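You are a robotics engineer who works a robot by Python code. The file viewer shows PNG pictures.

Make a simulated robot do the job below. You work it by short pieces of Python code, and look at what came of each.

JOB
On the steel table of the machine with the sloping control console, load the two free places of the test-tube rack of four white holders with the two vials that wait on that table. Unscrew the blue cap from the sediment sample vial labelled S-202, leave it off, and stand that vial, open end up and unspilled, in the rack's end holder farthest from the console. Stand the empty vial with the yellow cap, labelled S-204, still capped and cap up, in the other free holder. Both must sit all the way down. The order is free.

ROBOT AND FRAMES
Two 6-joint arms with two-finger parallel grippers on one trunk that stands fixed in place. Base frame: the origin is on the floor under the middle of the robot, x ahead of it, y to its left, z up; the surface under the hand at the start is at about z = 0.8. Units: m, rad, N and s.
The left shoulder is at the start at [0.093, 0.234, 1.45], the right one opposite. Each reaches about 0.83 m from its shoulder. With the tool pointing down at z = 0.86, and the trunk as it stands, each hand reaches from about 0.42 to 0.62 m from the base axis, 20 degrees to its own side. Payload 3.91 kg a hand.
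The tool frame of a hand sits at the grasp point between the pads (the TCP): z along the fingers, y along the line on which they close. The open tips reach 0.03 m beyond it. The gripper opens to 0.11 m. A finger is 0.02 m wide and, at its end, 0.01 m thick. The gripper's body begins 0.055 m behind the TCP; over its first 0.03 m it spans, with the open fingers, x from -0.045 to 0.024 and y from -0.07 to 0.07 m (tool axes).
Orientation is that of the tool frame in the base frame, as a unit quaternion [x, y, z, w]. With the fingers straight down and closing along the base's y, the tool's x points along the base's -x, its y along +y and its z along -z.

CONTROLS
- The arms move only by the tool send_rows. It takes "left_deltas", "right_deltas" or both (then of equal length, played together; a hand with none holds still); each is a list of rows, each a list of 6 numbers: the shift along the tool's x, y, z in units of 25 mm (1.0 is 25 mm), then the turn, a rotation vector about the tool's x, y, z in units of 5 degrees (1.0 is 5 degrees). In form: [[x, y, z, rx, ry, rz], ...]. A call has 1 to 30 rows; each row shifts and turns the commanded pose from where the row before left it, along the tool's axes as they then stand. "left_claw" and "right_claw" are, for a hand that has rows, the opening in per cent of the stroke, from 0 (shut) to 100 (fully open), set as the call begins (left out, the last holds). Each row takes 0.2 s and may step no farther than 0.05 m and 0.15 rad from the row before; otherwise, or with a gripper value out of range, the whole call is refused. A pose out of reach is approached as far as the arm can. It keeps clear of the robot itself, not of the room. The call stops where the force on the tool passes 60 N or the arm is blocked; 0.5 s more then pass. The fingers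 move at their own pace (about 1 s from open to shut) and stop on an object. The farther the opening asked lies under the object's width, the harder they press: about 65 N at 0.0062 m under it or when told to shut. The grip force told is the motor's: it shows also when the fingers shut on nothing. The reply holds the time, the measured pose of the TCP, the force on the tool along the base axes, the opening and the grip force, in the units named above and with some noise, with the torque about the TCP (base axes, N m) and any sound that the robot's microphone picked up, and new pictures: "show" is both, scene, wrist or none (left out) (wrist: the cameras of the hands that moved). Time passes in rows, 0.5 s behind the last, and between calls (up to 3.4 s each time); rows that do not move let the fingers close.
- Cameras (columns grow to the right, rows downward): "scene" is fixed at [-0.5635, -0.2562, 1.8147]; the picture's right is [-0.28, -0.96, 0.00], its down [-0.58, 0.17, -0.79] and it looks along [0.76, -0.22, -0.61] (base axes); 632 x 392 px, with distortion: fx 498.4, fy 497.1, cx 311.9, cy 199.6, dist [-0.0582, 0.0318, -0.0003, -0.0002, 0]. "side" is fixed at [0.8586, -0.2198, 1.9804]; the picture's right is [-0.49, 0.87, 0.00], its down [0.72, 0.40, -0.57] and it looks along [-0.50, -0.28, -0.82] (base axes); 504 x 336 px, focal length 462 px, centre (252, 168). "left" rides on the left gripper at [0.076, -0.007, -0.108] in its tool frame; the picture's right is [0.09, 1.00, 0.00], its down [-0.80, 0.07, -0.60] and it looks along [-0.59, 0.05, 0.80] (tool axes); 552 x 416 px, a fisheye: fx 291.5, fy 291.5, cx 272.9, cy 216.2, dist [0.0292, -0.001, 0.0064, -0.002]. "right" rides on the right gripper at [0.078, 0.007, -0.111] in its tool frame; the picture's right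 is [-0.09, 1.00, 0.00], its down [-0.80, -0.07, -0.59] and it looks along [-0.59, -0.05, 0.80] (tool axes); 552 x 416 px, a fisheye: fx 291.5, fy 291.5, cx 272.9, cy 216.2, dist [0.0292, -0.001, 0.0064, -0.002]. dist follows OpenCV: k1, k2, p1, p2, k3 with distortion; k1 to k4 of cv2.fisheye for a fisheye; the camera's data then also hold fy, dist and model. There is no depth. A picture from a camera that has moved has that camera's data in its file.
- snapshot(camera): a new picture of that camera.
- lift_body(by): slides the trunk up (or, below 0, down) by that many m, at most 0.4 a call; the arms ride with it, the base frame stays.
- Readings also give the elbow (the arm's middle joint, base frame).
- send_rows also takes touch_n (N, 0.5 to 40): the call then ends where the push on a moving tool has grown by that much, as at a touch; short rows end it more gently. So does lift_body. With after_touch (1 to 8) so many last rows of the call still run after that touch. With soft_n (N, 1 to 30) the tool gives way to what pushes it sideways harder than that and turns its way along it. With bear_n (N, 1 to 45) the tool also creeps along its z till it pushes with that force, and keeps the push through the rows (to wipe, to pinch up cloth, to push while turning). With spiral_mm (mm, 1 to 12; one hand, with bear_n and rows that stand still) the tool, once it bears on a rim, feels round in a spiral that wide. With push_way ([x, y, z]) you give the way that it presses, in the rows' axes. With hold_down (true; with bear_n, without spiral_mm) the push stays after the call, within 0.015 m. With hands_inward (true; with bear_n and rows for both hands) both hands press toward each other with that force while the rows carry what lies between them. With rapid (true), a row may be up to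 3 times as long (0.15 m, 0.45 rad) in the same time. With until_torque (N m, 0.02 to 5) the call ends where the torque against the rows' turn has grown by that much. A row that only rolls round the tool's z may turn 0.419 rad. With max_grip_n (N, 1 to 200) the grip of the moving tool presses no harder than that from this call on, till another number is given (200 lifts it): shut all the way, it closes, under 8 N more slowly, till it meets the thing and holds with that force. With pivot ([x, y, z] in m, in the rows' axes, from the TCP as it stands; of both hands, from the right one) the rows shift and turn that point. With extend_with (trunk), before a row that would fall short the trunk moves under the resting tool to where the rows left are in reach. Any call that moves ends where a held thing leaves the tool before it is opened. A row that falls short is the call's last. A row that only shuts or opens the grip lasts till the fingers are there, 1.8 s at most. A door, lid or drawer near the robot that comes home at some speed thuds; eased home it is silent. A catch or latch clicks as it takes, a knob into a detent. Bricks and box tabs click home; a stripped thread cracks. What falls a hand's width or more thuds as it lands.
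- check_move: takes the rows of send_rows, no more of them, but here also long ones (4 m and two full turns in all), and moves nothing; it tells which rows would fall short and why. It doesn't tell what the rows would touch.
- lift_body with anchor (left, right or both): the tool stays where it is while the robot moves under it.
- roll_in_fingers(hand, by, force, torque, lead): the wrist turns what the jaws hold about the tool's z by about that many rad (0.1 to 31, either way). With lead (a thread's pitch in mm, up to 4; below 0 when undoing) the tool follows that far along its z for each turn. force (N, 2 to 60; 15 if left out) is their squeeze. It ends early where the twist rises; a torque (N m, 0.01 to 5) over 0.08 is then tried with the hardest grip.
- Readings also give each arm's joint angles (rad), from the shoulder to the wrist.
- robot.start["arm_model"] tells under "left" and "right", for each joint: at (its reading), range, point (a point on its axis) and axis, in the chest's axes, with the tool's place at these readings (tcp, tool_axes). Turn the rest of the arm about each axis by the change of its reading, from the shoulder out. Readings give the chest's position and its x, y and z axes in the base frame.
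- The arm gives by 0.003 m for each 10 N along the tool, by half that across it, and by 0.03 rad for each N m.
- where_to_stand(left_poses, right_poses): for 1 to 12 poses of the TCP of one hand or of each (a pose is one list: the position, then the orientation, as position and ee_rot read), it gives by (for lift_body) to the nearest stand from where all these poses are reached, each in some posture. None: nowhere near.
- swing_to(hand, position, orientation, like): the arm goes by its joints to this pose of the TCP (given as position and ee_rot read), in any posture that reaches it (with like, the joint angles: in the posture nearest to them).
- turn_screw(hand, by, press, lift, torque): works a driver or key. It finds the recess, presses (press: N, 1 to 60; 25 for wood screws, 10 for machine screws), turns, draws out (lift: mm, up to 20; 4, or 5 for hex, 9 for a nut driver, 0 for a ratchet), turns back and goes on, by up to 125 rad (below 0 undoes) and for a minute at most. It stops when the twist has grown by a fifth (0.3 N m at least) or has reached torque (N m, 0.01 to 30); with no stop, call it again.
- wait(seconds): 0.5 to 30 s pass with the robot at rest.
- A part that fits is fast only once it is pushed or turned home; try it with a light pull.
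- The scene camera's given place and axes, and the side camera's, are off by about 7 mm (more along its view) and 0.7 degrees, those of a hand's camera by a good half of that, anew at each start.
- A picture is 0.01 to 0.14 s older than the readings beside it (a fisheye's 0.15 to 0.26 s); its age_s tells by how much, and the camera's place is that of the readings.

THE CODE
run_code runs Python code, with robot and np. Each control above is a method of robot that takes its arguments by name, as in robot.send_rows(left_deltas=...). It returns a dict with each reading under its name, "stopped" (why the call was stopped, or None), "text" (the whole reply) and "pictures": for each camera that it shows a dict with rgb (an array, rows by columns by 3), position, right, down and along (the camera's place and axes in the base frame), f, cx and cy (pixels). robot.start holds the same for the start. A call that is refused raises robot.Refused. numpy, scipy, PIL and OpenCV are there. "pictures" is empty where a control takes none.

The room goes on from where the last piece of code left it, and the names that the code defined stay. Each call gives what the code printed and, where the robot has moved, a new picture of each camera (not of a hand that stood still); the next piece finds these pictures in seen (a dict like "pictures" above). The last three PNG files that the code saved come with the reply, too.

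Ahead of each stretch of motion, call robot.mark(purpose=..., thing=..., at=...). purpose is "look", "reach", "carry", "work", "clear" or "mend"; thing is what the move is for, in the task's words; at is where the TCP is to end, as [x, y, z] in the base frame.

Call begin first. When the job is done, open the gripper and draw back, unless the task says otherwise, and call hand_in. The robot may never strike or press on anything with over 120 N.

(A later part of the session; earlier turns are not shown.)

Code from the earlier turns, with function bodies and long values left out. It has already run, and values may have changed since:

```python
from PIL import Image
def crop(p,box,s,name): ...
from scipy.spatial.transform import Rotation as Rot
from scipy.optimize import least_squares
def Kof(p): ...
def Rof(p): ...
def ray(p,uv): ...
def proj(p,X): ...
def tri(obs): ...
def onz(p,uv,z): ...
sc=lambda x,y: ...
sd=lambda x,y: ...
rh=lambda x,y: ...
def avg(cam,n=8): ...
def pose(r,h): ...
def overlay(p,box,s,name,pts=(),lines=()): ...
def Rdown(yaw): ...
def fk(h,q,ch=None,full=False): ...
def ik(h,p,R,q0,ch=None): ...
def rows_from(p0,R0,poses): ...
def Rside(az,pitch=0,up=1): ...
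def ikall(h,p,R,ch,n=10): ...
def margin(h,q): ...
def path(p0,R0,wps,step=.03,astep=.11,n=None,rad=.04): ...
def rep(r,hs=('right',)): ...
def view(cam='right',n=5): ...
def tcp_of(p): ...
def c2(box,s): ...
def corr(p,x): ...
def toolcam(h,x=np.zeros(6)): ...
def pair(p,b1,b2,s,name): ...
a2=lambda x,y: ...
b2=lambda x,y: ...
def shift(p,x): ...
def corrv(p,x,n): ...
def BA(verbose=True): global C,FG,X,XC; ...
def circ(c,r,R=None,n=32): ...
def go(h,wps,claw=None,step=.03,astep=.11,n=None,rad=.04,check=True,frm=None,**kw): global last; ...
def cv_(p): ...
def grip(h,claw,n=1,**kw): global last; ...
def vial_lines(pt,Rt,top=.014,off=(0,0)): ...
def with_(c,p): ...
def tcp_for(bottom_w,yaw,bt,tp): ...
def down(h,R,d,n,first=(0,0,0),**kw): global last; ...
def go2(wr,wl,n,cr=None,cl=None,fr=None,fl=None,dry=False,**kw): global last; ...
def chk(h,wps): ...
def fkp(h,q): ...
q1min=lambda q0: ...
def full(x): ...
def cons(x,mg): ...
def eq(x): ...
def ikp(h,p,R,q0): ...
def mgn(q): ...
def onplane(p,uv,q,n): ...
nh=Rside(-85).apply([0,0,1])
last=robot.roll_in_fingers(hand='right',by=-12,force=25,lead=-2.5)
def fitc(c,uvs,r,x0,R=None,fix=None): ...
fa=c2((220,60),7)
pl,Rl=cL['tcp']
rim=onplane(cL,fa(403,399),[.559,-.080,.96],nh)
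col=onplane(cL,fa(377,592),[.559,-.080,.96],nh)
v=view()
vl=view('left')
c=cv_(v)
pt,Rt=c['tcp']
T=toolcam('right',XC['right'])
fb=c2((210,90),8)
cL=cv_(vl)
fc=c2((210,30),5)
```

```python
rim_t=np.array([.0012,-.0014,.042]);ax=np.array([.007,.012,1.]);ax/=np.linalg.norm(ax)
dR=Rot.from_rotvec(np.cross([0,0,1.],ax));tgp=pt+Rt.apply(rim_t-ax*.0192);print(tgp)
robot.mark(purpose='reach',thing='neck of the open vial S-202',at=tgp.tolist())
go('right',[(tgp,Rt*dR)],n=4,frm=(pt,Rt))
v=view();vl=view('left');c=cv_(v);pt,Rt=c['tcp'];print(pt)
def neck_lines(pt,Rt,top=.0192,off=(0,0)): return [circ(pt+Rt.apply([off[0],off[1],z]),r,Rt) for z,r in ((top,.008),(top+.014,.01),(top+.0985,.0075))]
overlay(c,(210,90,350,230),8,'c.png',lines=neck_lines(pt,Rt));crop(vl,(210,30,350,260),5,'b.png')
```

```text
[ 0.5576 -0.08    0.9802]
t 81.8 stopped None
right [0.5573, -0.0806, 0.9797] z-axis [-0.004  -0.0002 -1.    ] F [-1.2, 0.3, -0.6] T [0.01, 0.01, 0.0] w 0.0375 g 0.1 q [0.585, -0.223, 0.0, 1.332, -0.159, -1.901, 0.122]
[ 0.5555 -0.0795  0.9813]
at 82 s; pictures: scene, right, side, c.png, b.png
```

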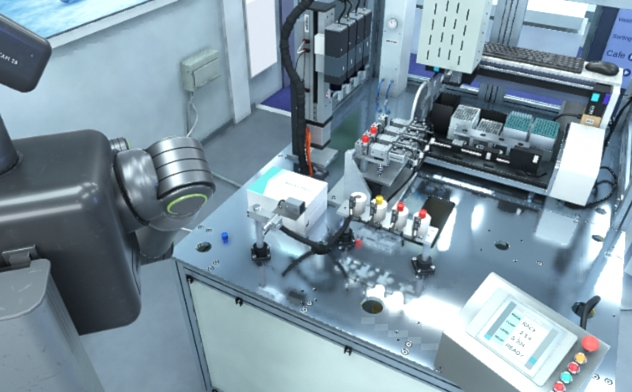

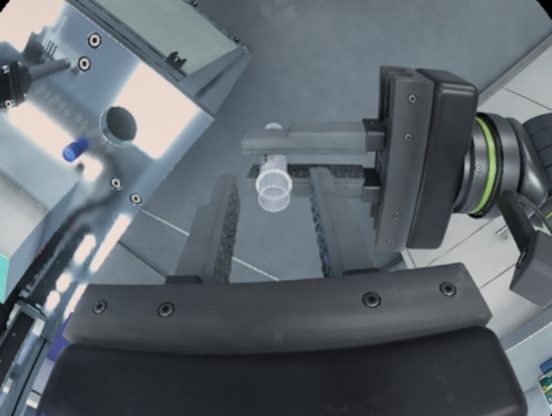

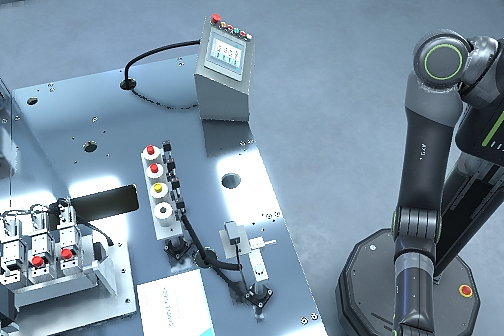

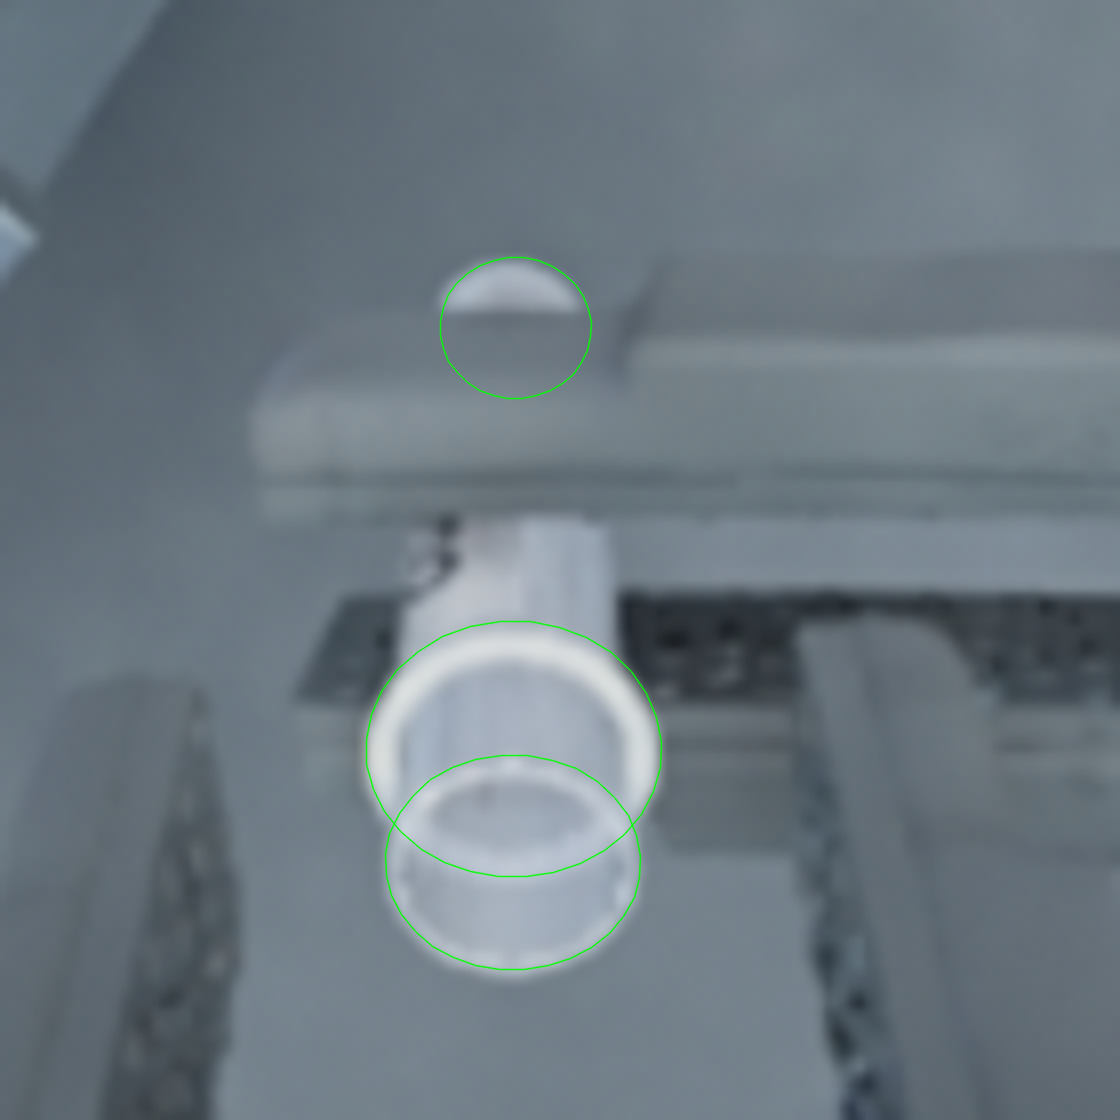

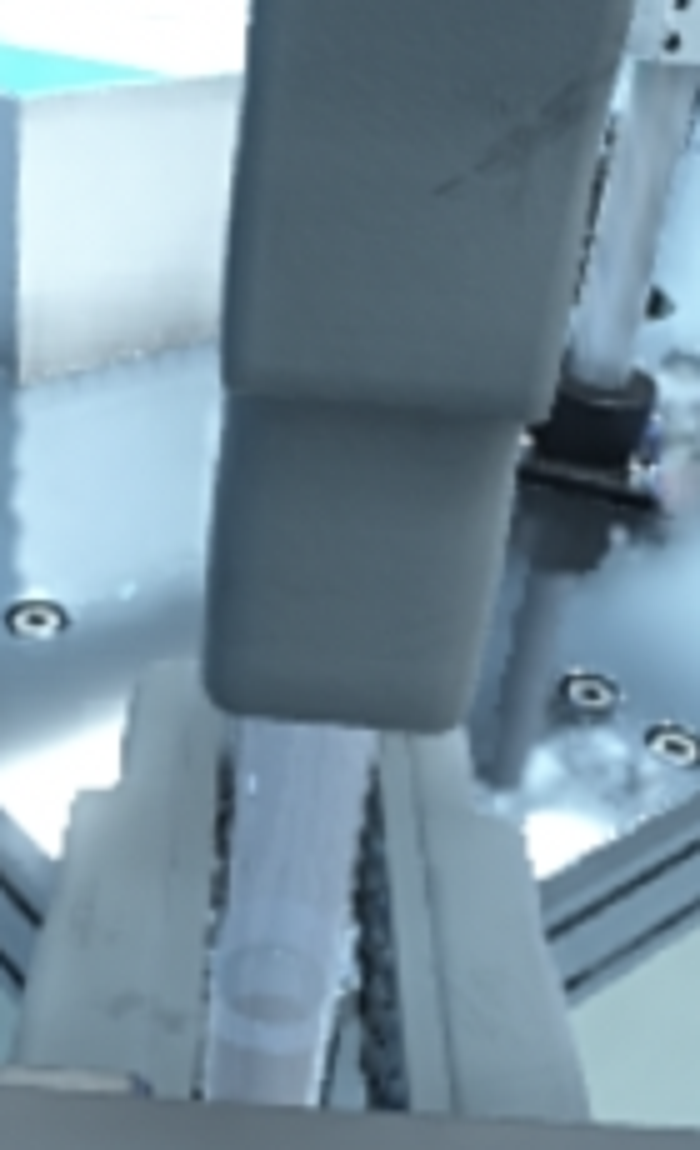

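```python
robot.mark(purpose='reach',thing='neck of the open vial S-202',at=tgp.tolist())
grip('right',0,max_grip_n=36)
if .0135<last['right_width']<.0172 and last['right_grip_force']>24:
    pl,Rl=pose(last,'left');bk=pl-Rside(-85).apply([0,0,.065])
    robot.mark(purpose='clear',thing='body of vial S-202',at=bk.tolist())
    grip('left',40)
    if last['left_width']>.025: go('left',[(bk,Rl)],step=.02)
v=view();vl=view('left');c=cv_(v);pt,Rt=c['tcp'];print(pt);rep(last)
overlay(c,(210,90,350,230),8,'c.png',lines=neck_lines(pt,Rt));overlay(cv_(vl),(220,0,340,230),6,'b.png',lines=[pt+Rt.apply([[0,0,z] for z in np.linspace(-.03,.12,8)])])
```

```text
t 83.5 stopped None
right [0.5578, -0.0804, 0.98] z-axis [-0.0102  0.0036 -0.9999] F [-1.3, -1.5, 0.0] T [-0.09, -0.01, 0.01] w 0.0148 g 32.6 q [0.59, -0.22, 0.0, 1.325, -0.148, -1.902, 0.127]
t 84.5 stopped None
left [0.5569, -0.068, 0.9169] z-axis [ 0.0881 -0.9825 -0.164 ] F [0.0, 1.3, 1.0] T [0.0, 0.03, 0.03] w 0.0443 g 0.1 q [0.599, -0.117, 0.0, 0.539, 1.494, -1.21, 1.154]
t 86.0 stopped None
left [0.5496, -0.0029, 0.9158] z-axis [ 0.091  -0.9821 -0.1651] F [-0.6, 0.0, 0.3] T [-0.04, -0.01, -0.01] w 0.0443 g 0.0 q [0.504, -0.017, 0.0, 0.702, 1.506, -1.311, 1.223]
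[ 0.5571 -0.0795  0.9817]
t 86.0 stopped None
right [0.558, -0.08, 0.9801] z-axis [-0.0102  0.0056 -0.9999] F [0.2, -0.5, -0.3] T [0.02, -0.03, 0.02] w 0.0148 g 32.3 q [0.592, -0.22, 0.0, 1.323, -0.147, -1.902, 0.127]
at 86 s; pictures: scene, right, left, side, c.png, b.png
```

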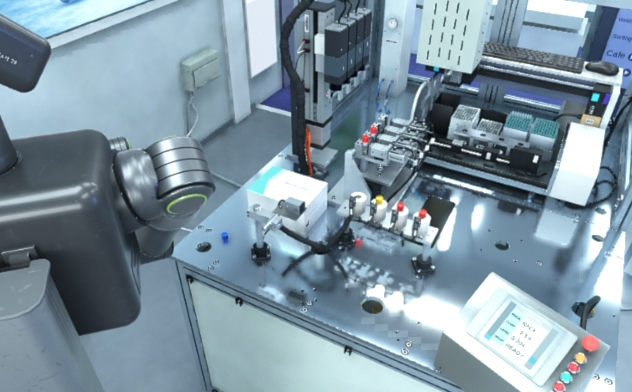

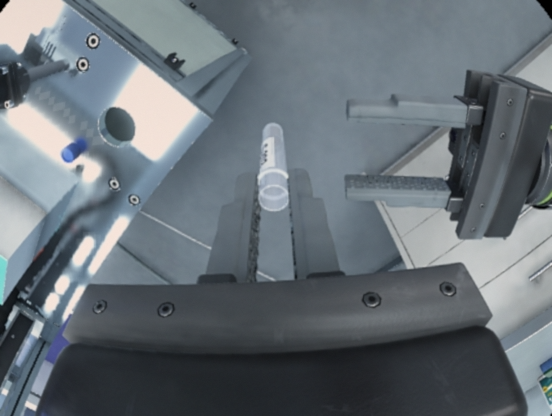

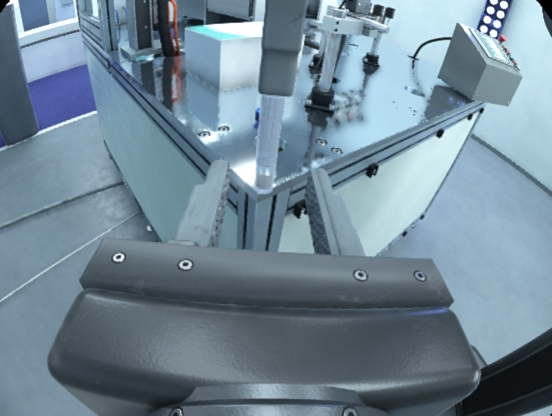

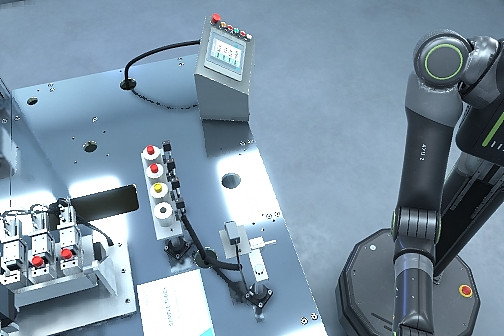

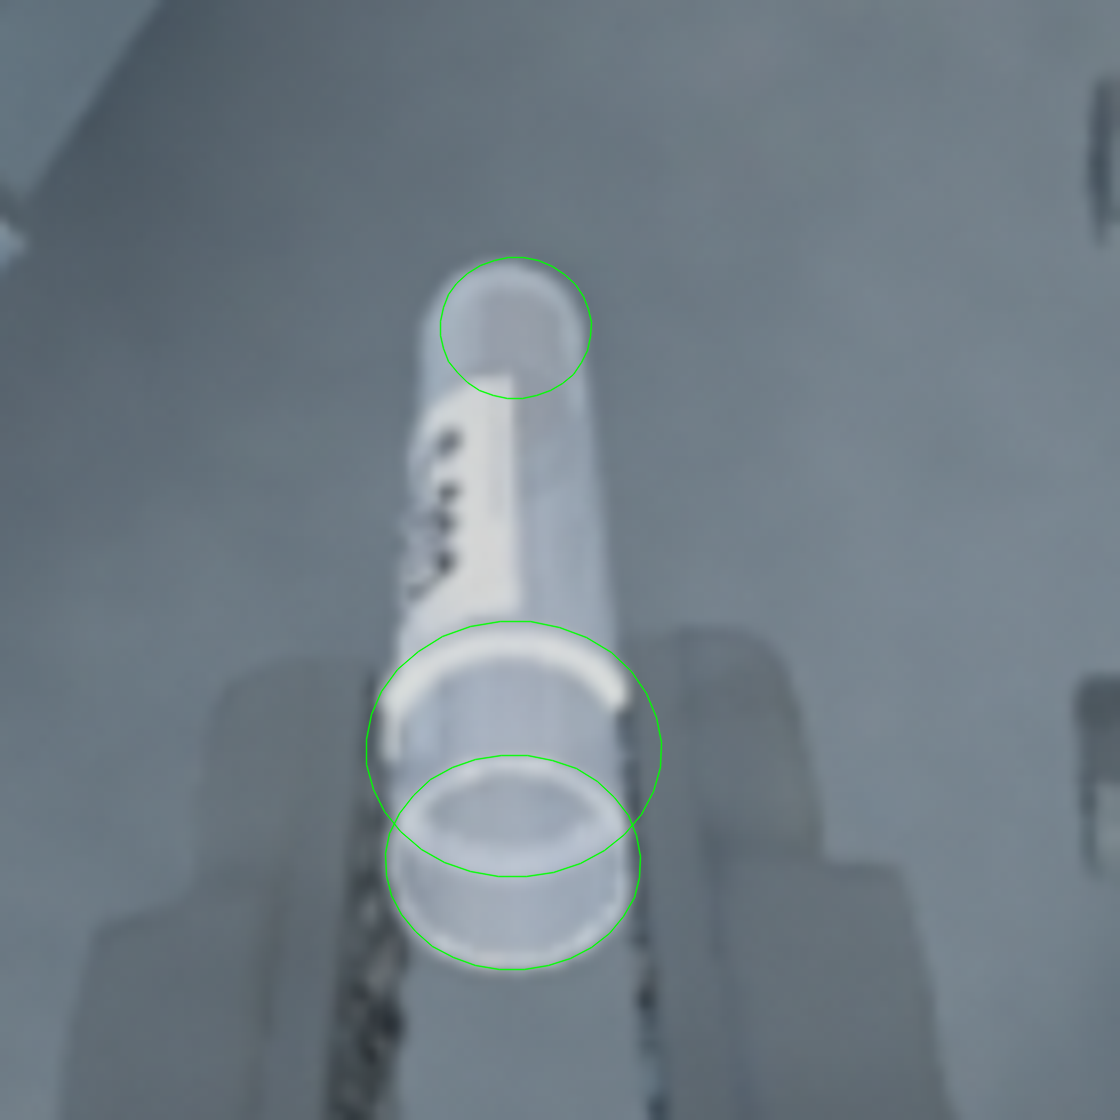

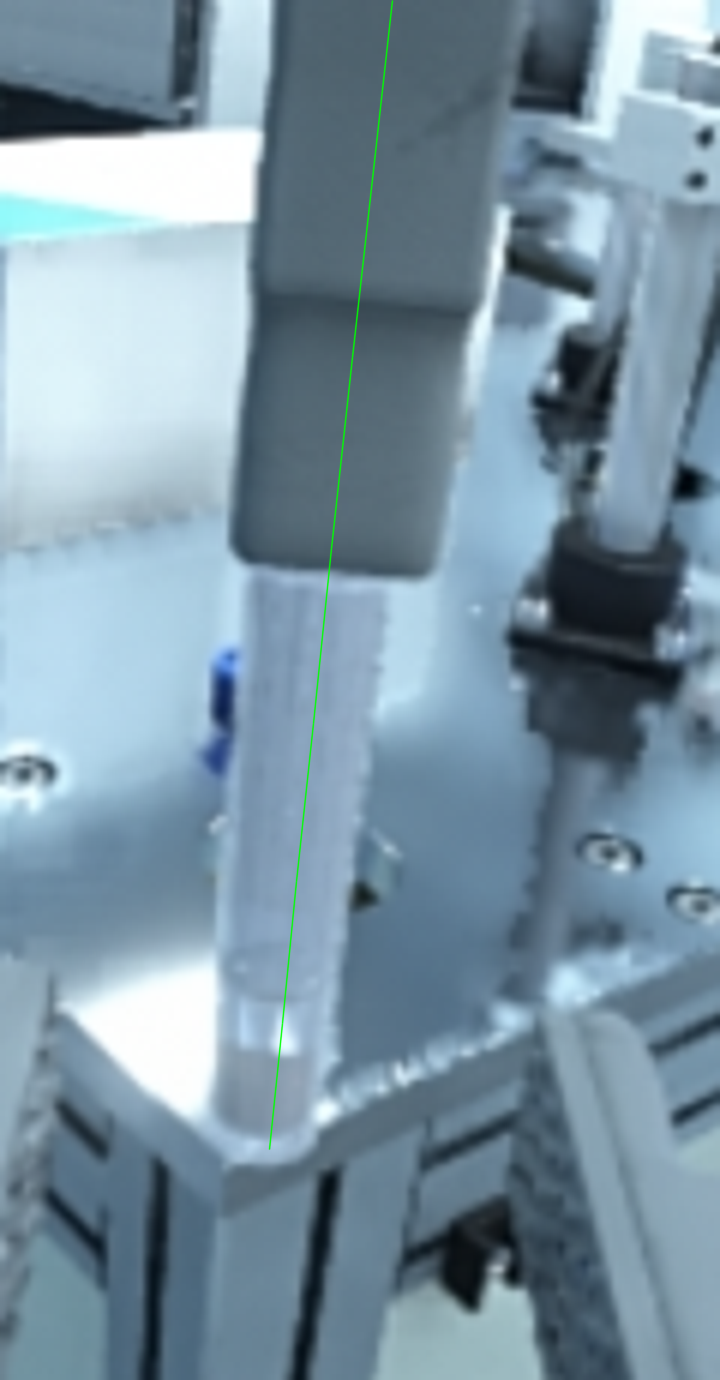

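```python
bt=np.array([-.0003,-.001,.1175]);tp=np.array([0,-.0002,.019])
H4=np.array([.4621,-.6971,.969])
tg=tcp_for(H4+[0,0,.047],-10,bt,tp);print(tg[0])
robot.mark(purpose='carry',thing='open sediment sample vial S-202',at=tg[0].tolist())
p0=(pt+pose(last,'right')[0])/2
go('right',[([.49,-.18,.96],Rdown(5)),([.35,-.28,.945],Rdown(5)),([.305,-.38,1.0],Rdown(5)),([.325,-.50,1.09],Rdown(0)),([.385,-.62,1.142],Rdown(-7)),tg],n=30,frm=(p0,Rt))
v=view();c=cv_(v);pt,Rt=c['tcp'];print(pt)
overlay(c,(210,70,350,230),8,'c.png',lines=[circ(pt+Rt.apply(bt),.0075,Rt),circ(pt+Rt.apply(tp),.008,Rt)])
crop(c,(240,85,310,145),16,'b.png')
```

```text
[ 0.4622 -0.6971  1.1335]
Traceback (most recent call last):
  File "code45", line 7, in <module>
    go('right',[([.49,-.18,.96],Rdown(5)),([.35,-.28,.945],Rdown(5)),([.305,-.38,1.0],Rdown(5)),([.325,-.50,1.09],Rdown(0)),([.385,-.62,1.142],Rdown(-7)),tg],n=30,frm=(p0,Rt))
    ~~^^^^^^^^^^^^^^^^^^^^^^^^^^^^^^^^^^^^^^^^^^^^^^^^^^^^^^^^^^^^^^^^^^^^^^^^^^^^^^^^^^^^^^^^^^^^^^^^^^^^^^^^^^^^^^^^^^^^^^^^^^^^^^^^^^^^^^^^^^^^^^^^^^^^^^^^^^^^^^^^^^^^^^^^^
  File "code13", line 7, in go
    if 'every row' not in t: raise RuntimeError('NOT MOVED '+t)
                             ^^^^^^^^^^^^^^^^^^^^^^^^^^^^^^^^^^
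RuntimeError: NOT MOVED right hand would fall short: row 9 (row 9: joint 5 at its end (1 is at the shoulder); short by 0.02 m and 0.0 rad; another posture of the arm reaches the last pose; with extend_with the robot looks for a place from which the rows are in reach)
at 86 s; pictures: scene, side
```

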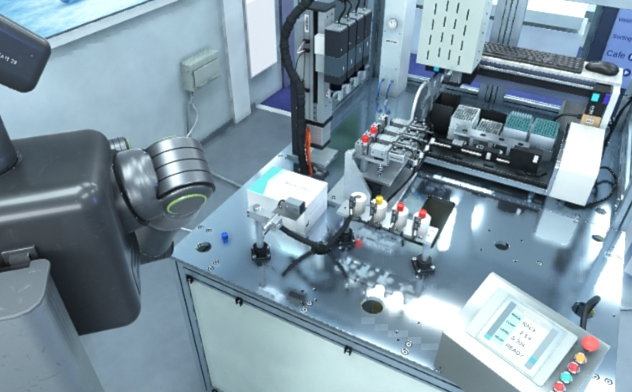

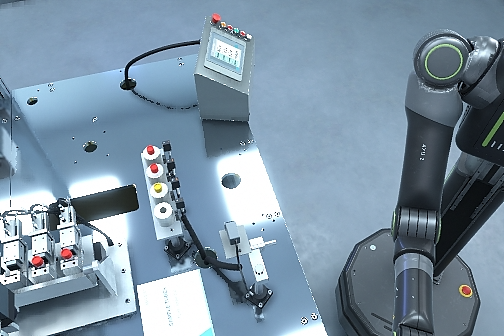

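```python
robot.mark(purpose='carry',thing='open sediment sample vial S-202',at=tg[0].tolist())
W=[([.49,-.18,.948],Rdown(5)),([.35,-.28,.933],Rdown(5)),([.305,-.38,.99],Rdown(5)),([.325,-.50,1.09],Rdown(0)),([.385,-.62,1.142],Rdown(-7)),tg]
go('right',W,n=30,frm=(p0,Rt))
v=view();c=cv_(v);pt,Rt=c['tcp'];print(pt)
overlay(c,(210,70,350,230),8,'c.png',lines=[circ(pt+Rt.apply(bt),.0075,Rt),circ(pt+Rt.apply(tp),.008,Rt)])
crop(c,(240,85,310,145),16,'b.png')
```

```text
t 93.2 stopped None
right [0.462, -0.6981, 1.1308] z-axis [ 0.0009  0.01   -0.9999] F [-0.2, -0.6, 0.1] T [-0.01, 0.03, -0.01] w 0.0148 g 32.8 q [0.524, 1.176, 0.0, 0.908, 0.998, -1.766, -0.314]
[ 0.462  -0.6978  1.1318]
at 93 s; pictures: scene, right, side, c.png, b.png
```

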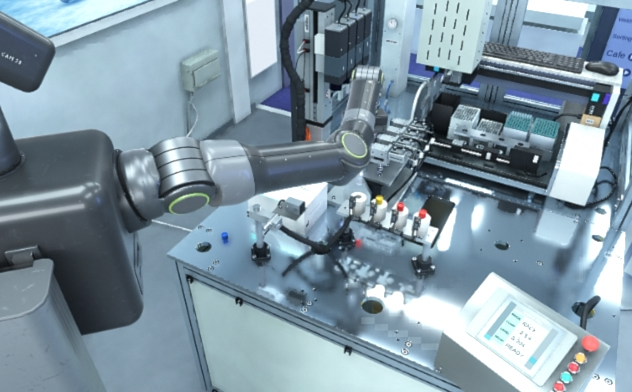

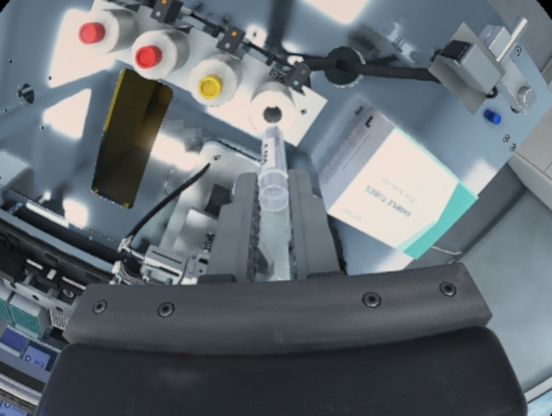

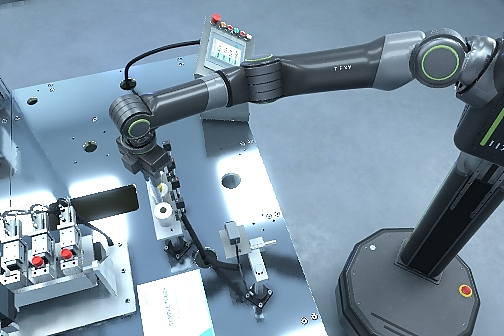

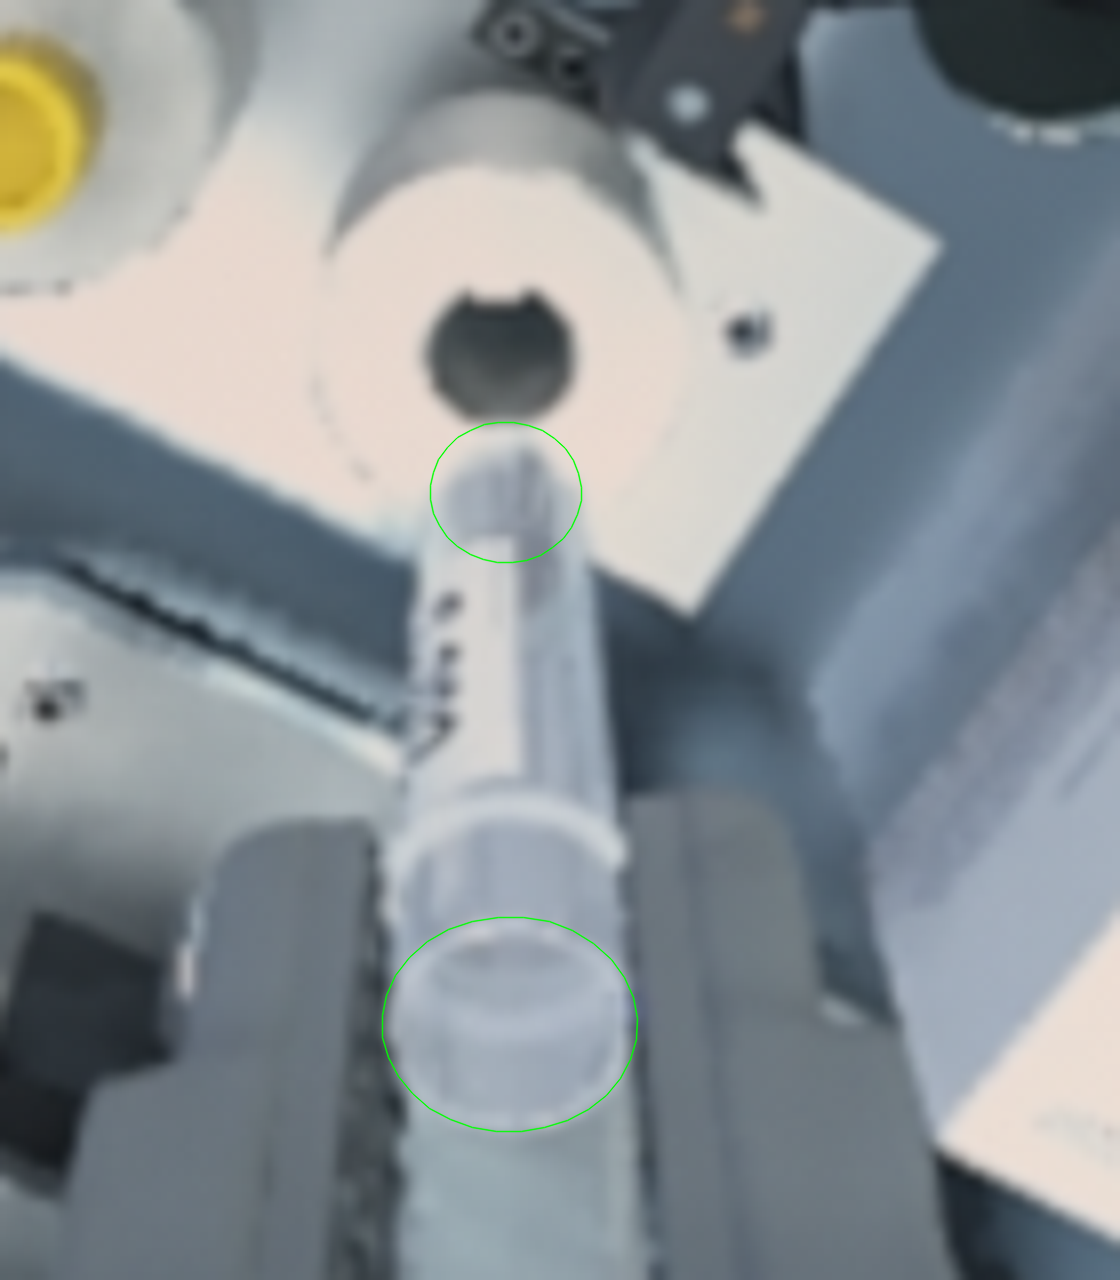

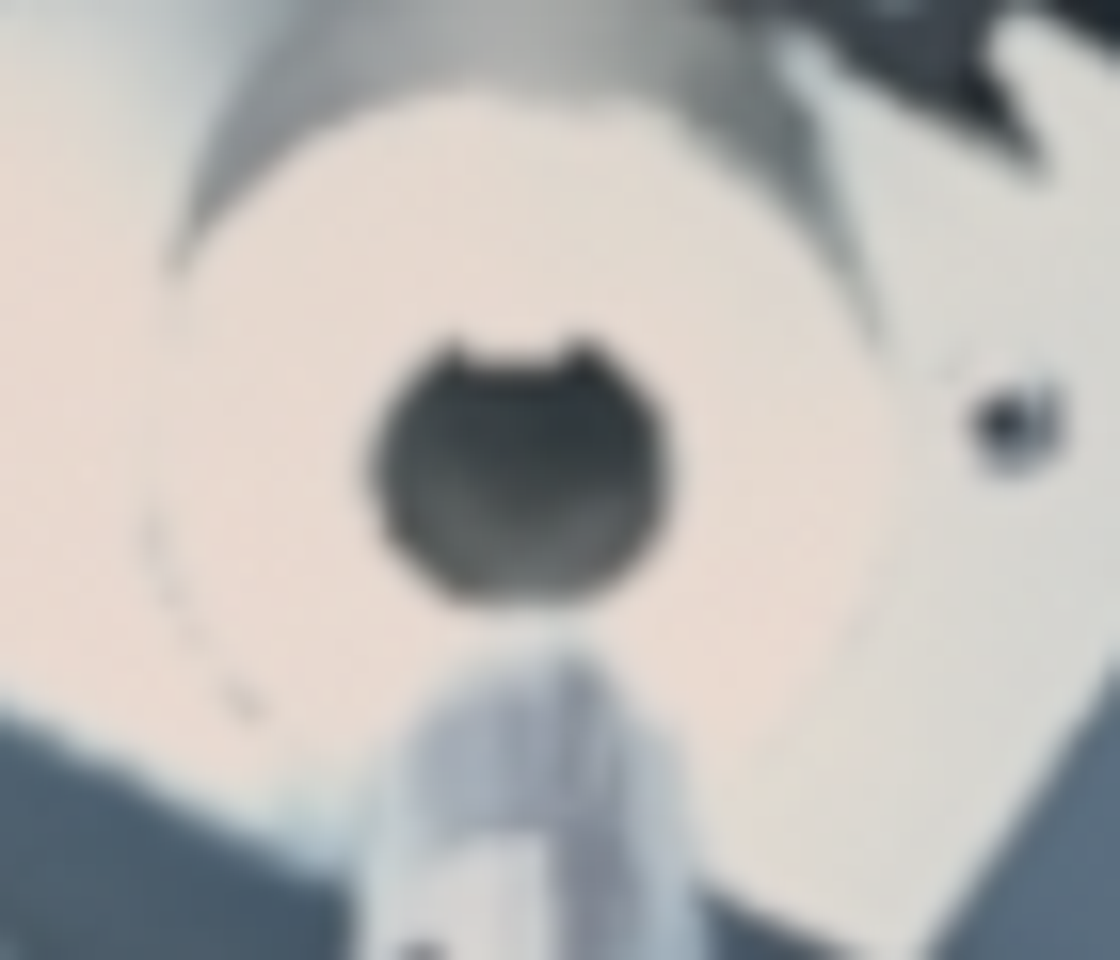

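```python
hw=onz(c,c2((240,85),16)(520,468),.9685);print(hw,Rt.inv().apply(hw-pt))
tg=(hw+[0,0,.005]-Rt.apply(bt),Rt);print(tg[0]-pt)
robot.mark(purpose='carry',thing='open sediment sample vial S-202',at=tg[0].tolist())
go('right',[tg],step=.014,frm=(pt,Rt))
v=view();c=cv_(v);pt,Rt=c['tcp'];print(pt)
overlay(c,(240,95,310,155),16,'b.png',lines=[circ(pt+Rt.apply(bt+[0,0,.005]),.0087,Rt)])
```

```text
[ 0.4611 -0.6973  0.9685] [ 0.0007 -0.0018  0.1633]
[-0.0011  0.     -0.0408]
t 94.5 stopped None
right [0.4607, -0.6984, 1.0915] z-axis [ 0.0009  0.01   -0.9999] F [-1.0, 0.0, 0.0] T [-0.01, 0.03, -0.01] w 0.0148 g 32.5 q [0.489, 1.129, 0.0, 0.871, 0.974, -1.689, -0.335]
[ 0.4607 -0.6965  1.0917]
at 95 s; pictures: scene, right, side, b.png
```

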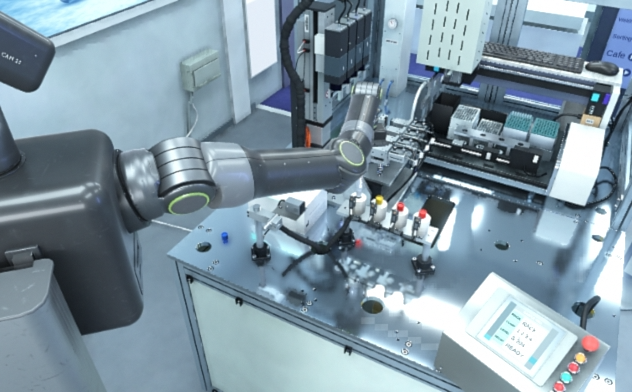

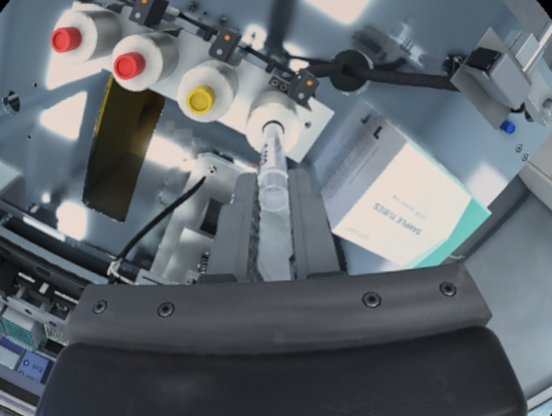

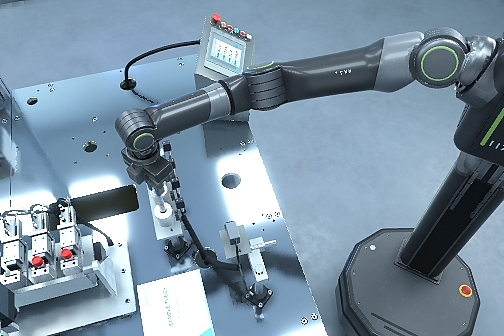

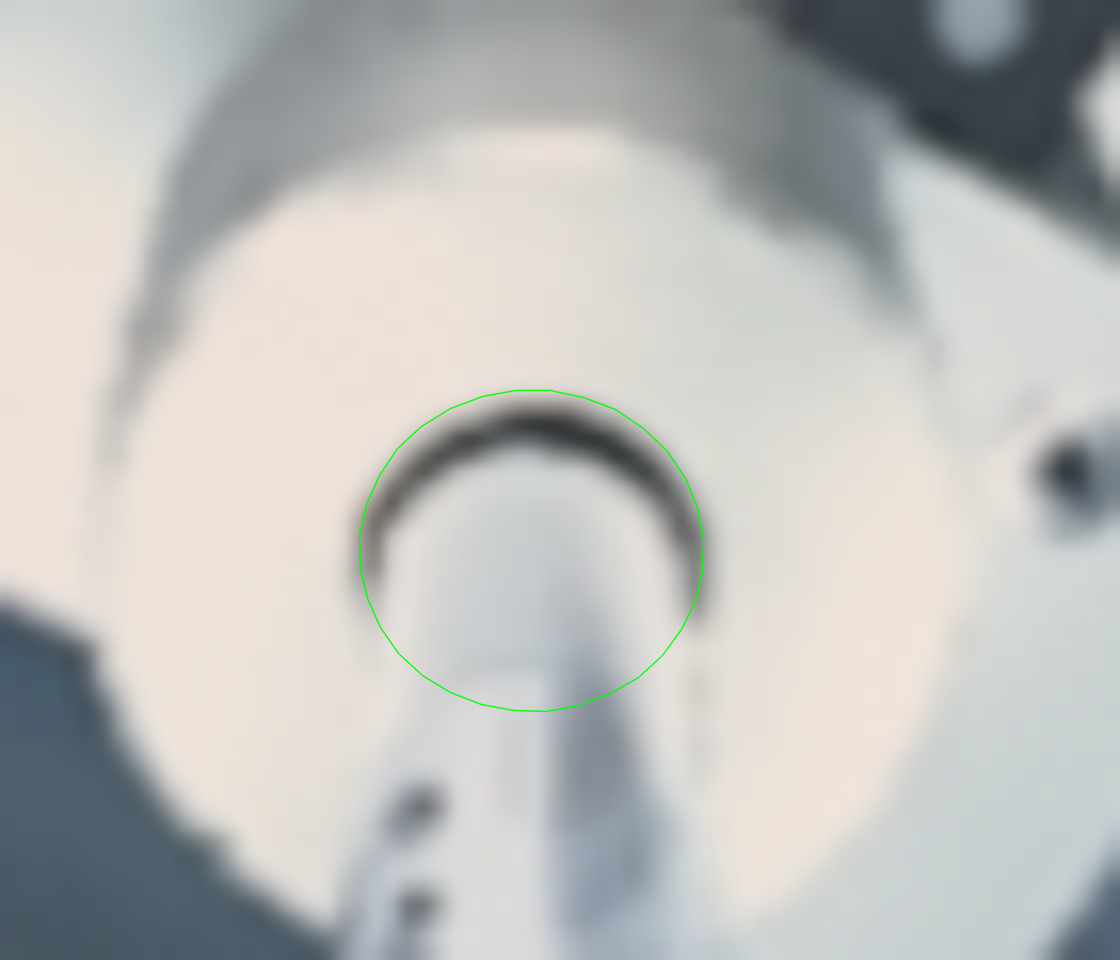

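```python
robot.mark(purpose='carry',thing='open sediment sample vial S-202',at=[.4615,-.6975,1.0035])
Rr_=pose(last,'right')[1];u=Rr_.inv().apply([0,0,-1.])
ds=[.002,.0025,.0025]+[.0037]*20+[.002,.0017,.0015,.0015,.0015,.0015,.0015];print(sum(ds),len(ds))
rows=[list((u*d+(np.array([-.0005,0,0]) if i==0 else 0))/.025)+[0,0,0] for i,d in enumerate(ds)]
t=robot.check_move(right_deltas=rows)['text'];print(t)
if 'every row' in t:
    last=robot.send_rows(right_deltas=rows,touch_n=3);rep(last)
v=view();crop(v,(180,90,380,260),6,'b.png')
```

```text
0.0922 30
every row is in reach
t 101.0 stopped stopped in row 30 (right hand): the force on the tool changed by as much as was asked; the commanded pose now lies on the row's line, as far along as the tool got
right [0.4619, -0.6973, 1.0032] z-axis [ 0.0009  0.01   -0.9999] F [0.1, 1.6, 1.7] T [0.05, 0.06, 0.03] w 0.0148 g 32.6 q [0.51, 1.0, 0.0, 0.658, 0.873, -1.504, -0.445]
at 101 s; pictures: scene, right, side, b.png
```

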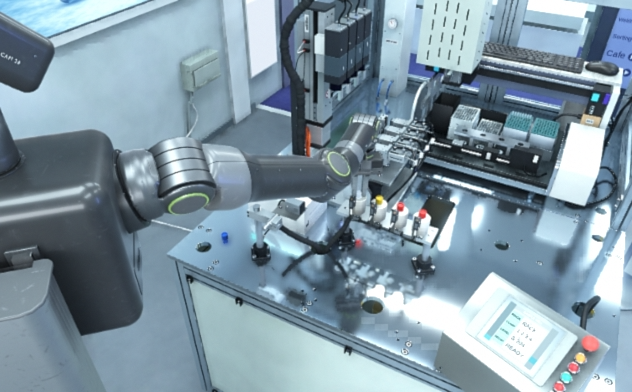

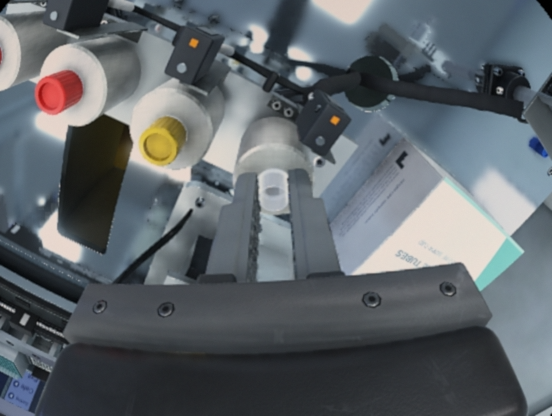

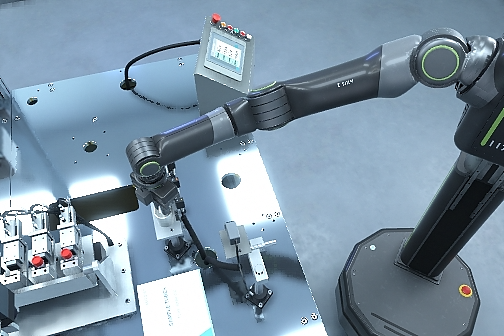

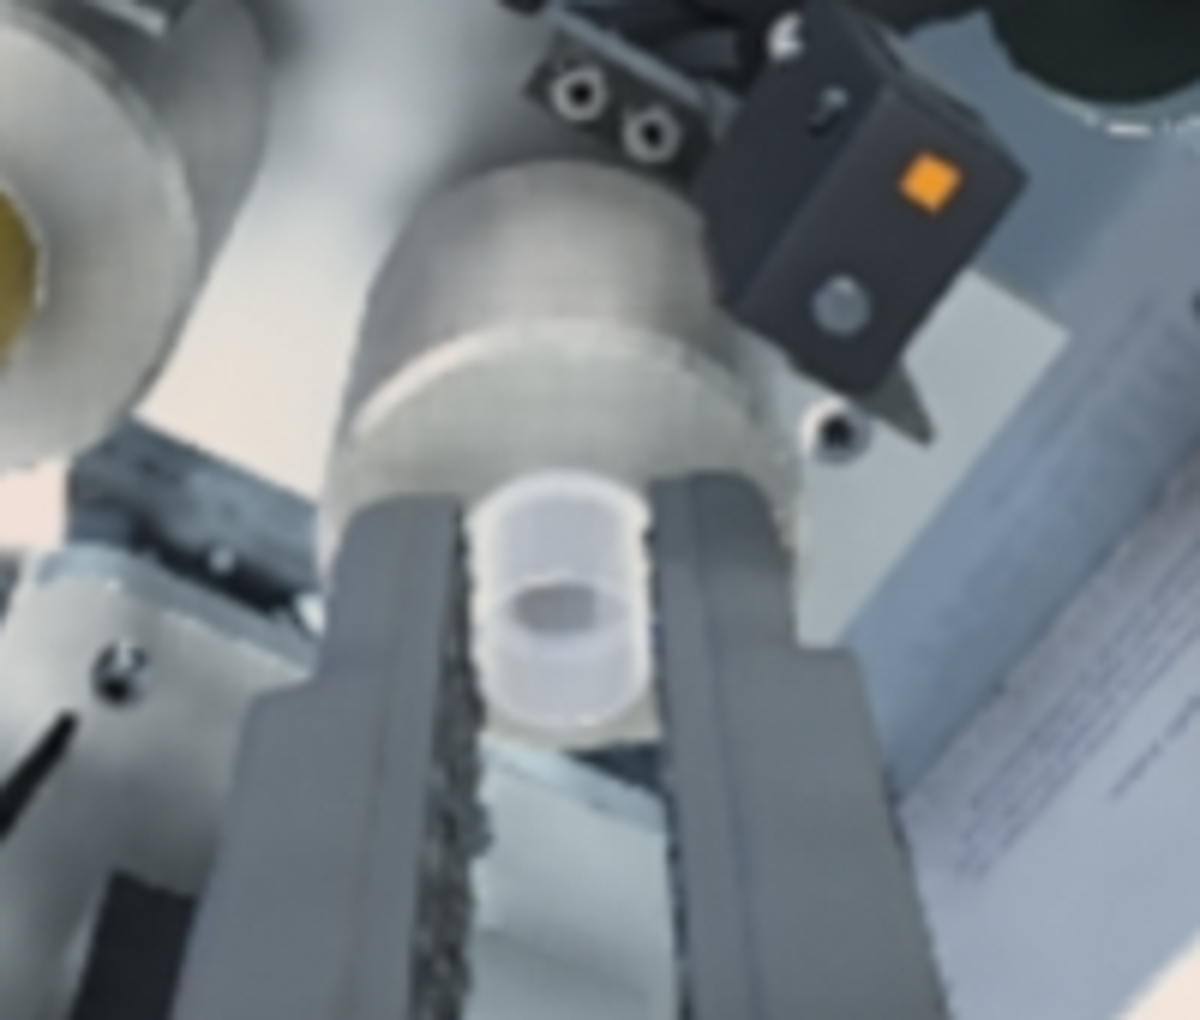

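```python
robot.mark(purpose='clear',thing='open sediment sample vial S-202',at=[.43,-.675,1.13])
grip('right',32)
vA=view();crop(vA,(120,90,380,260),5,'a.png')
if last['right_width']>.028:
    p_,R_=pose(last,'right')
    go('right',[(p_+[0,0,.085],R_),([.43,-.675,1.13],R_)],step=.025,rad=.03)
vB=view();crop(vB,(50,0,330,200),5,'b.png')
scF=avg('scene',6);sdF=avg('side',6)
a=Image.fromarray(scF['rgb']).crop((335,180,445,250)).resize((1100,700),Image.BICUBIC)
b=Image.fromarray(sdF['rgb']).crop((135,135,190,235)).resize((385,700),Image.BICUBIC)
Image.fromarray(np.hstack([np.array(a),np.array(b)])).save('c.png')
```

```text
t 102.1 stopped None
right [0.4618, -0.697, 1.0041] z-axis [-0.0011  0.0101 -0.9999] F [0.3, 0.5, -1.1] T [0.06, 0.01, 0.0] w 0.0348 g 0.1 q [0.504, 1.002, 0.0, 0.665, 0.874, -1.508, -0.44]
t 104.0 stopped None
right [0.4297, -0.674, 1.1292] z-axis [ 0.0009  0.01   -0.9999] F [0.9, 0.1, -0.3] T [-0.01, -0.01, 0.0] w 0.0348 g 0.0 q [0.3, 1.267, 0.0, 1.162, 1.199, -1.724, -0.147]
at 104 s; pictures: scene, right, side, a.png, b.png, c.png
```

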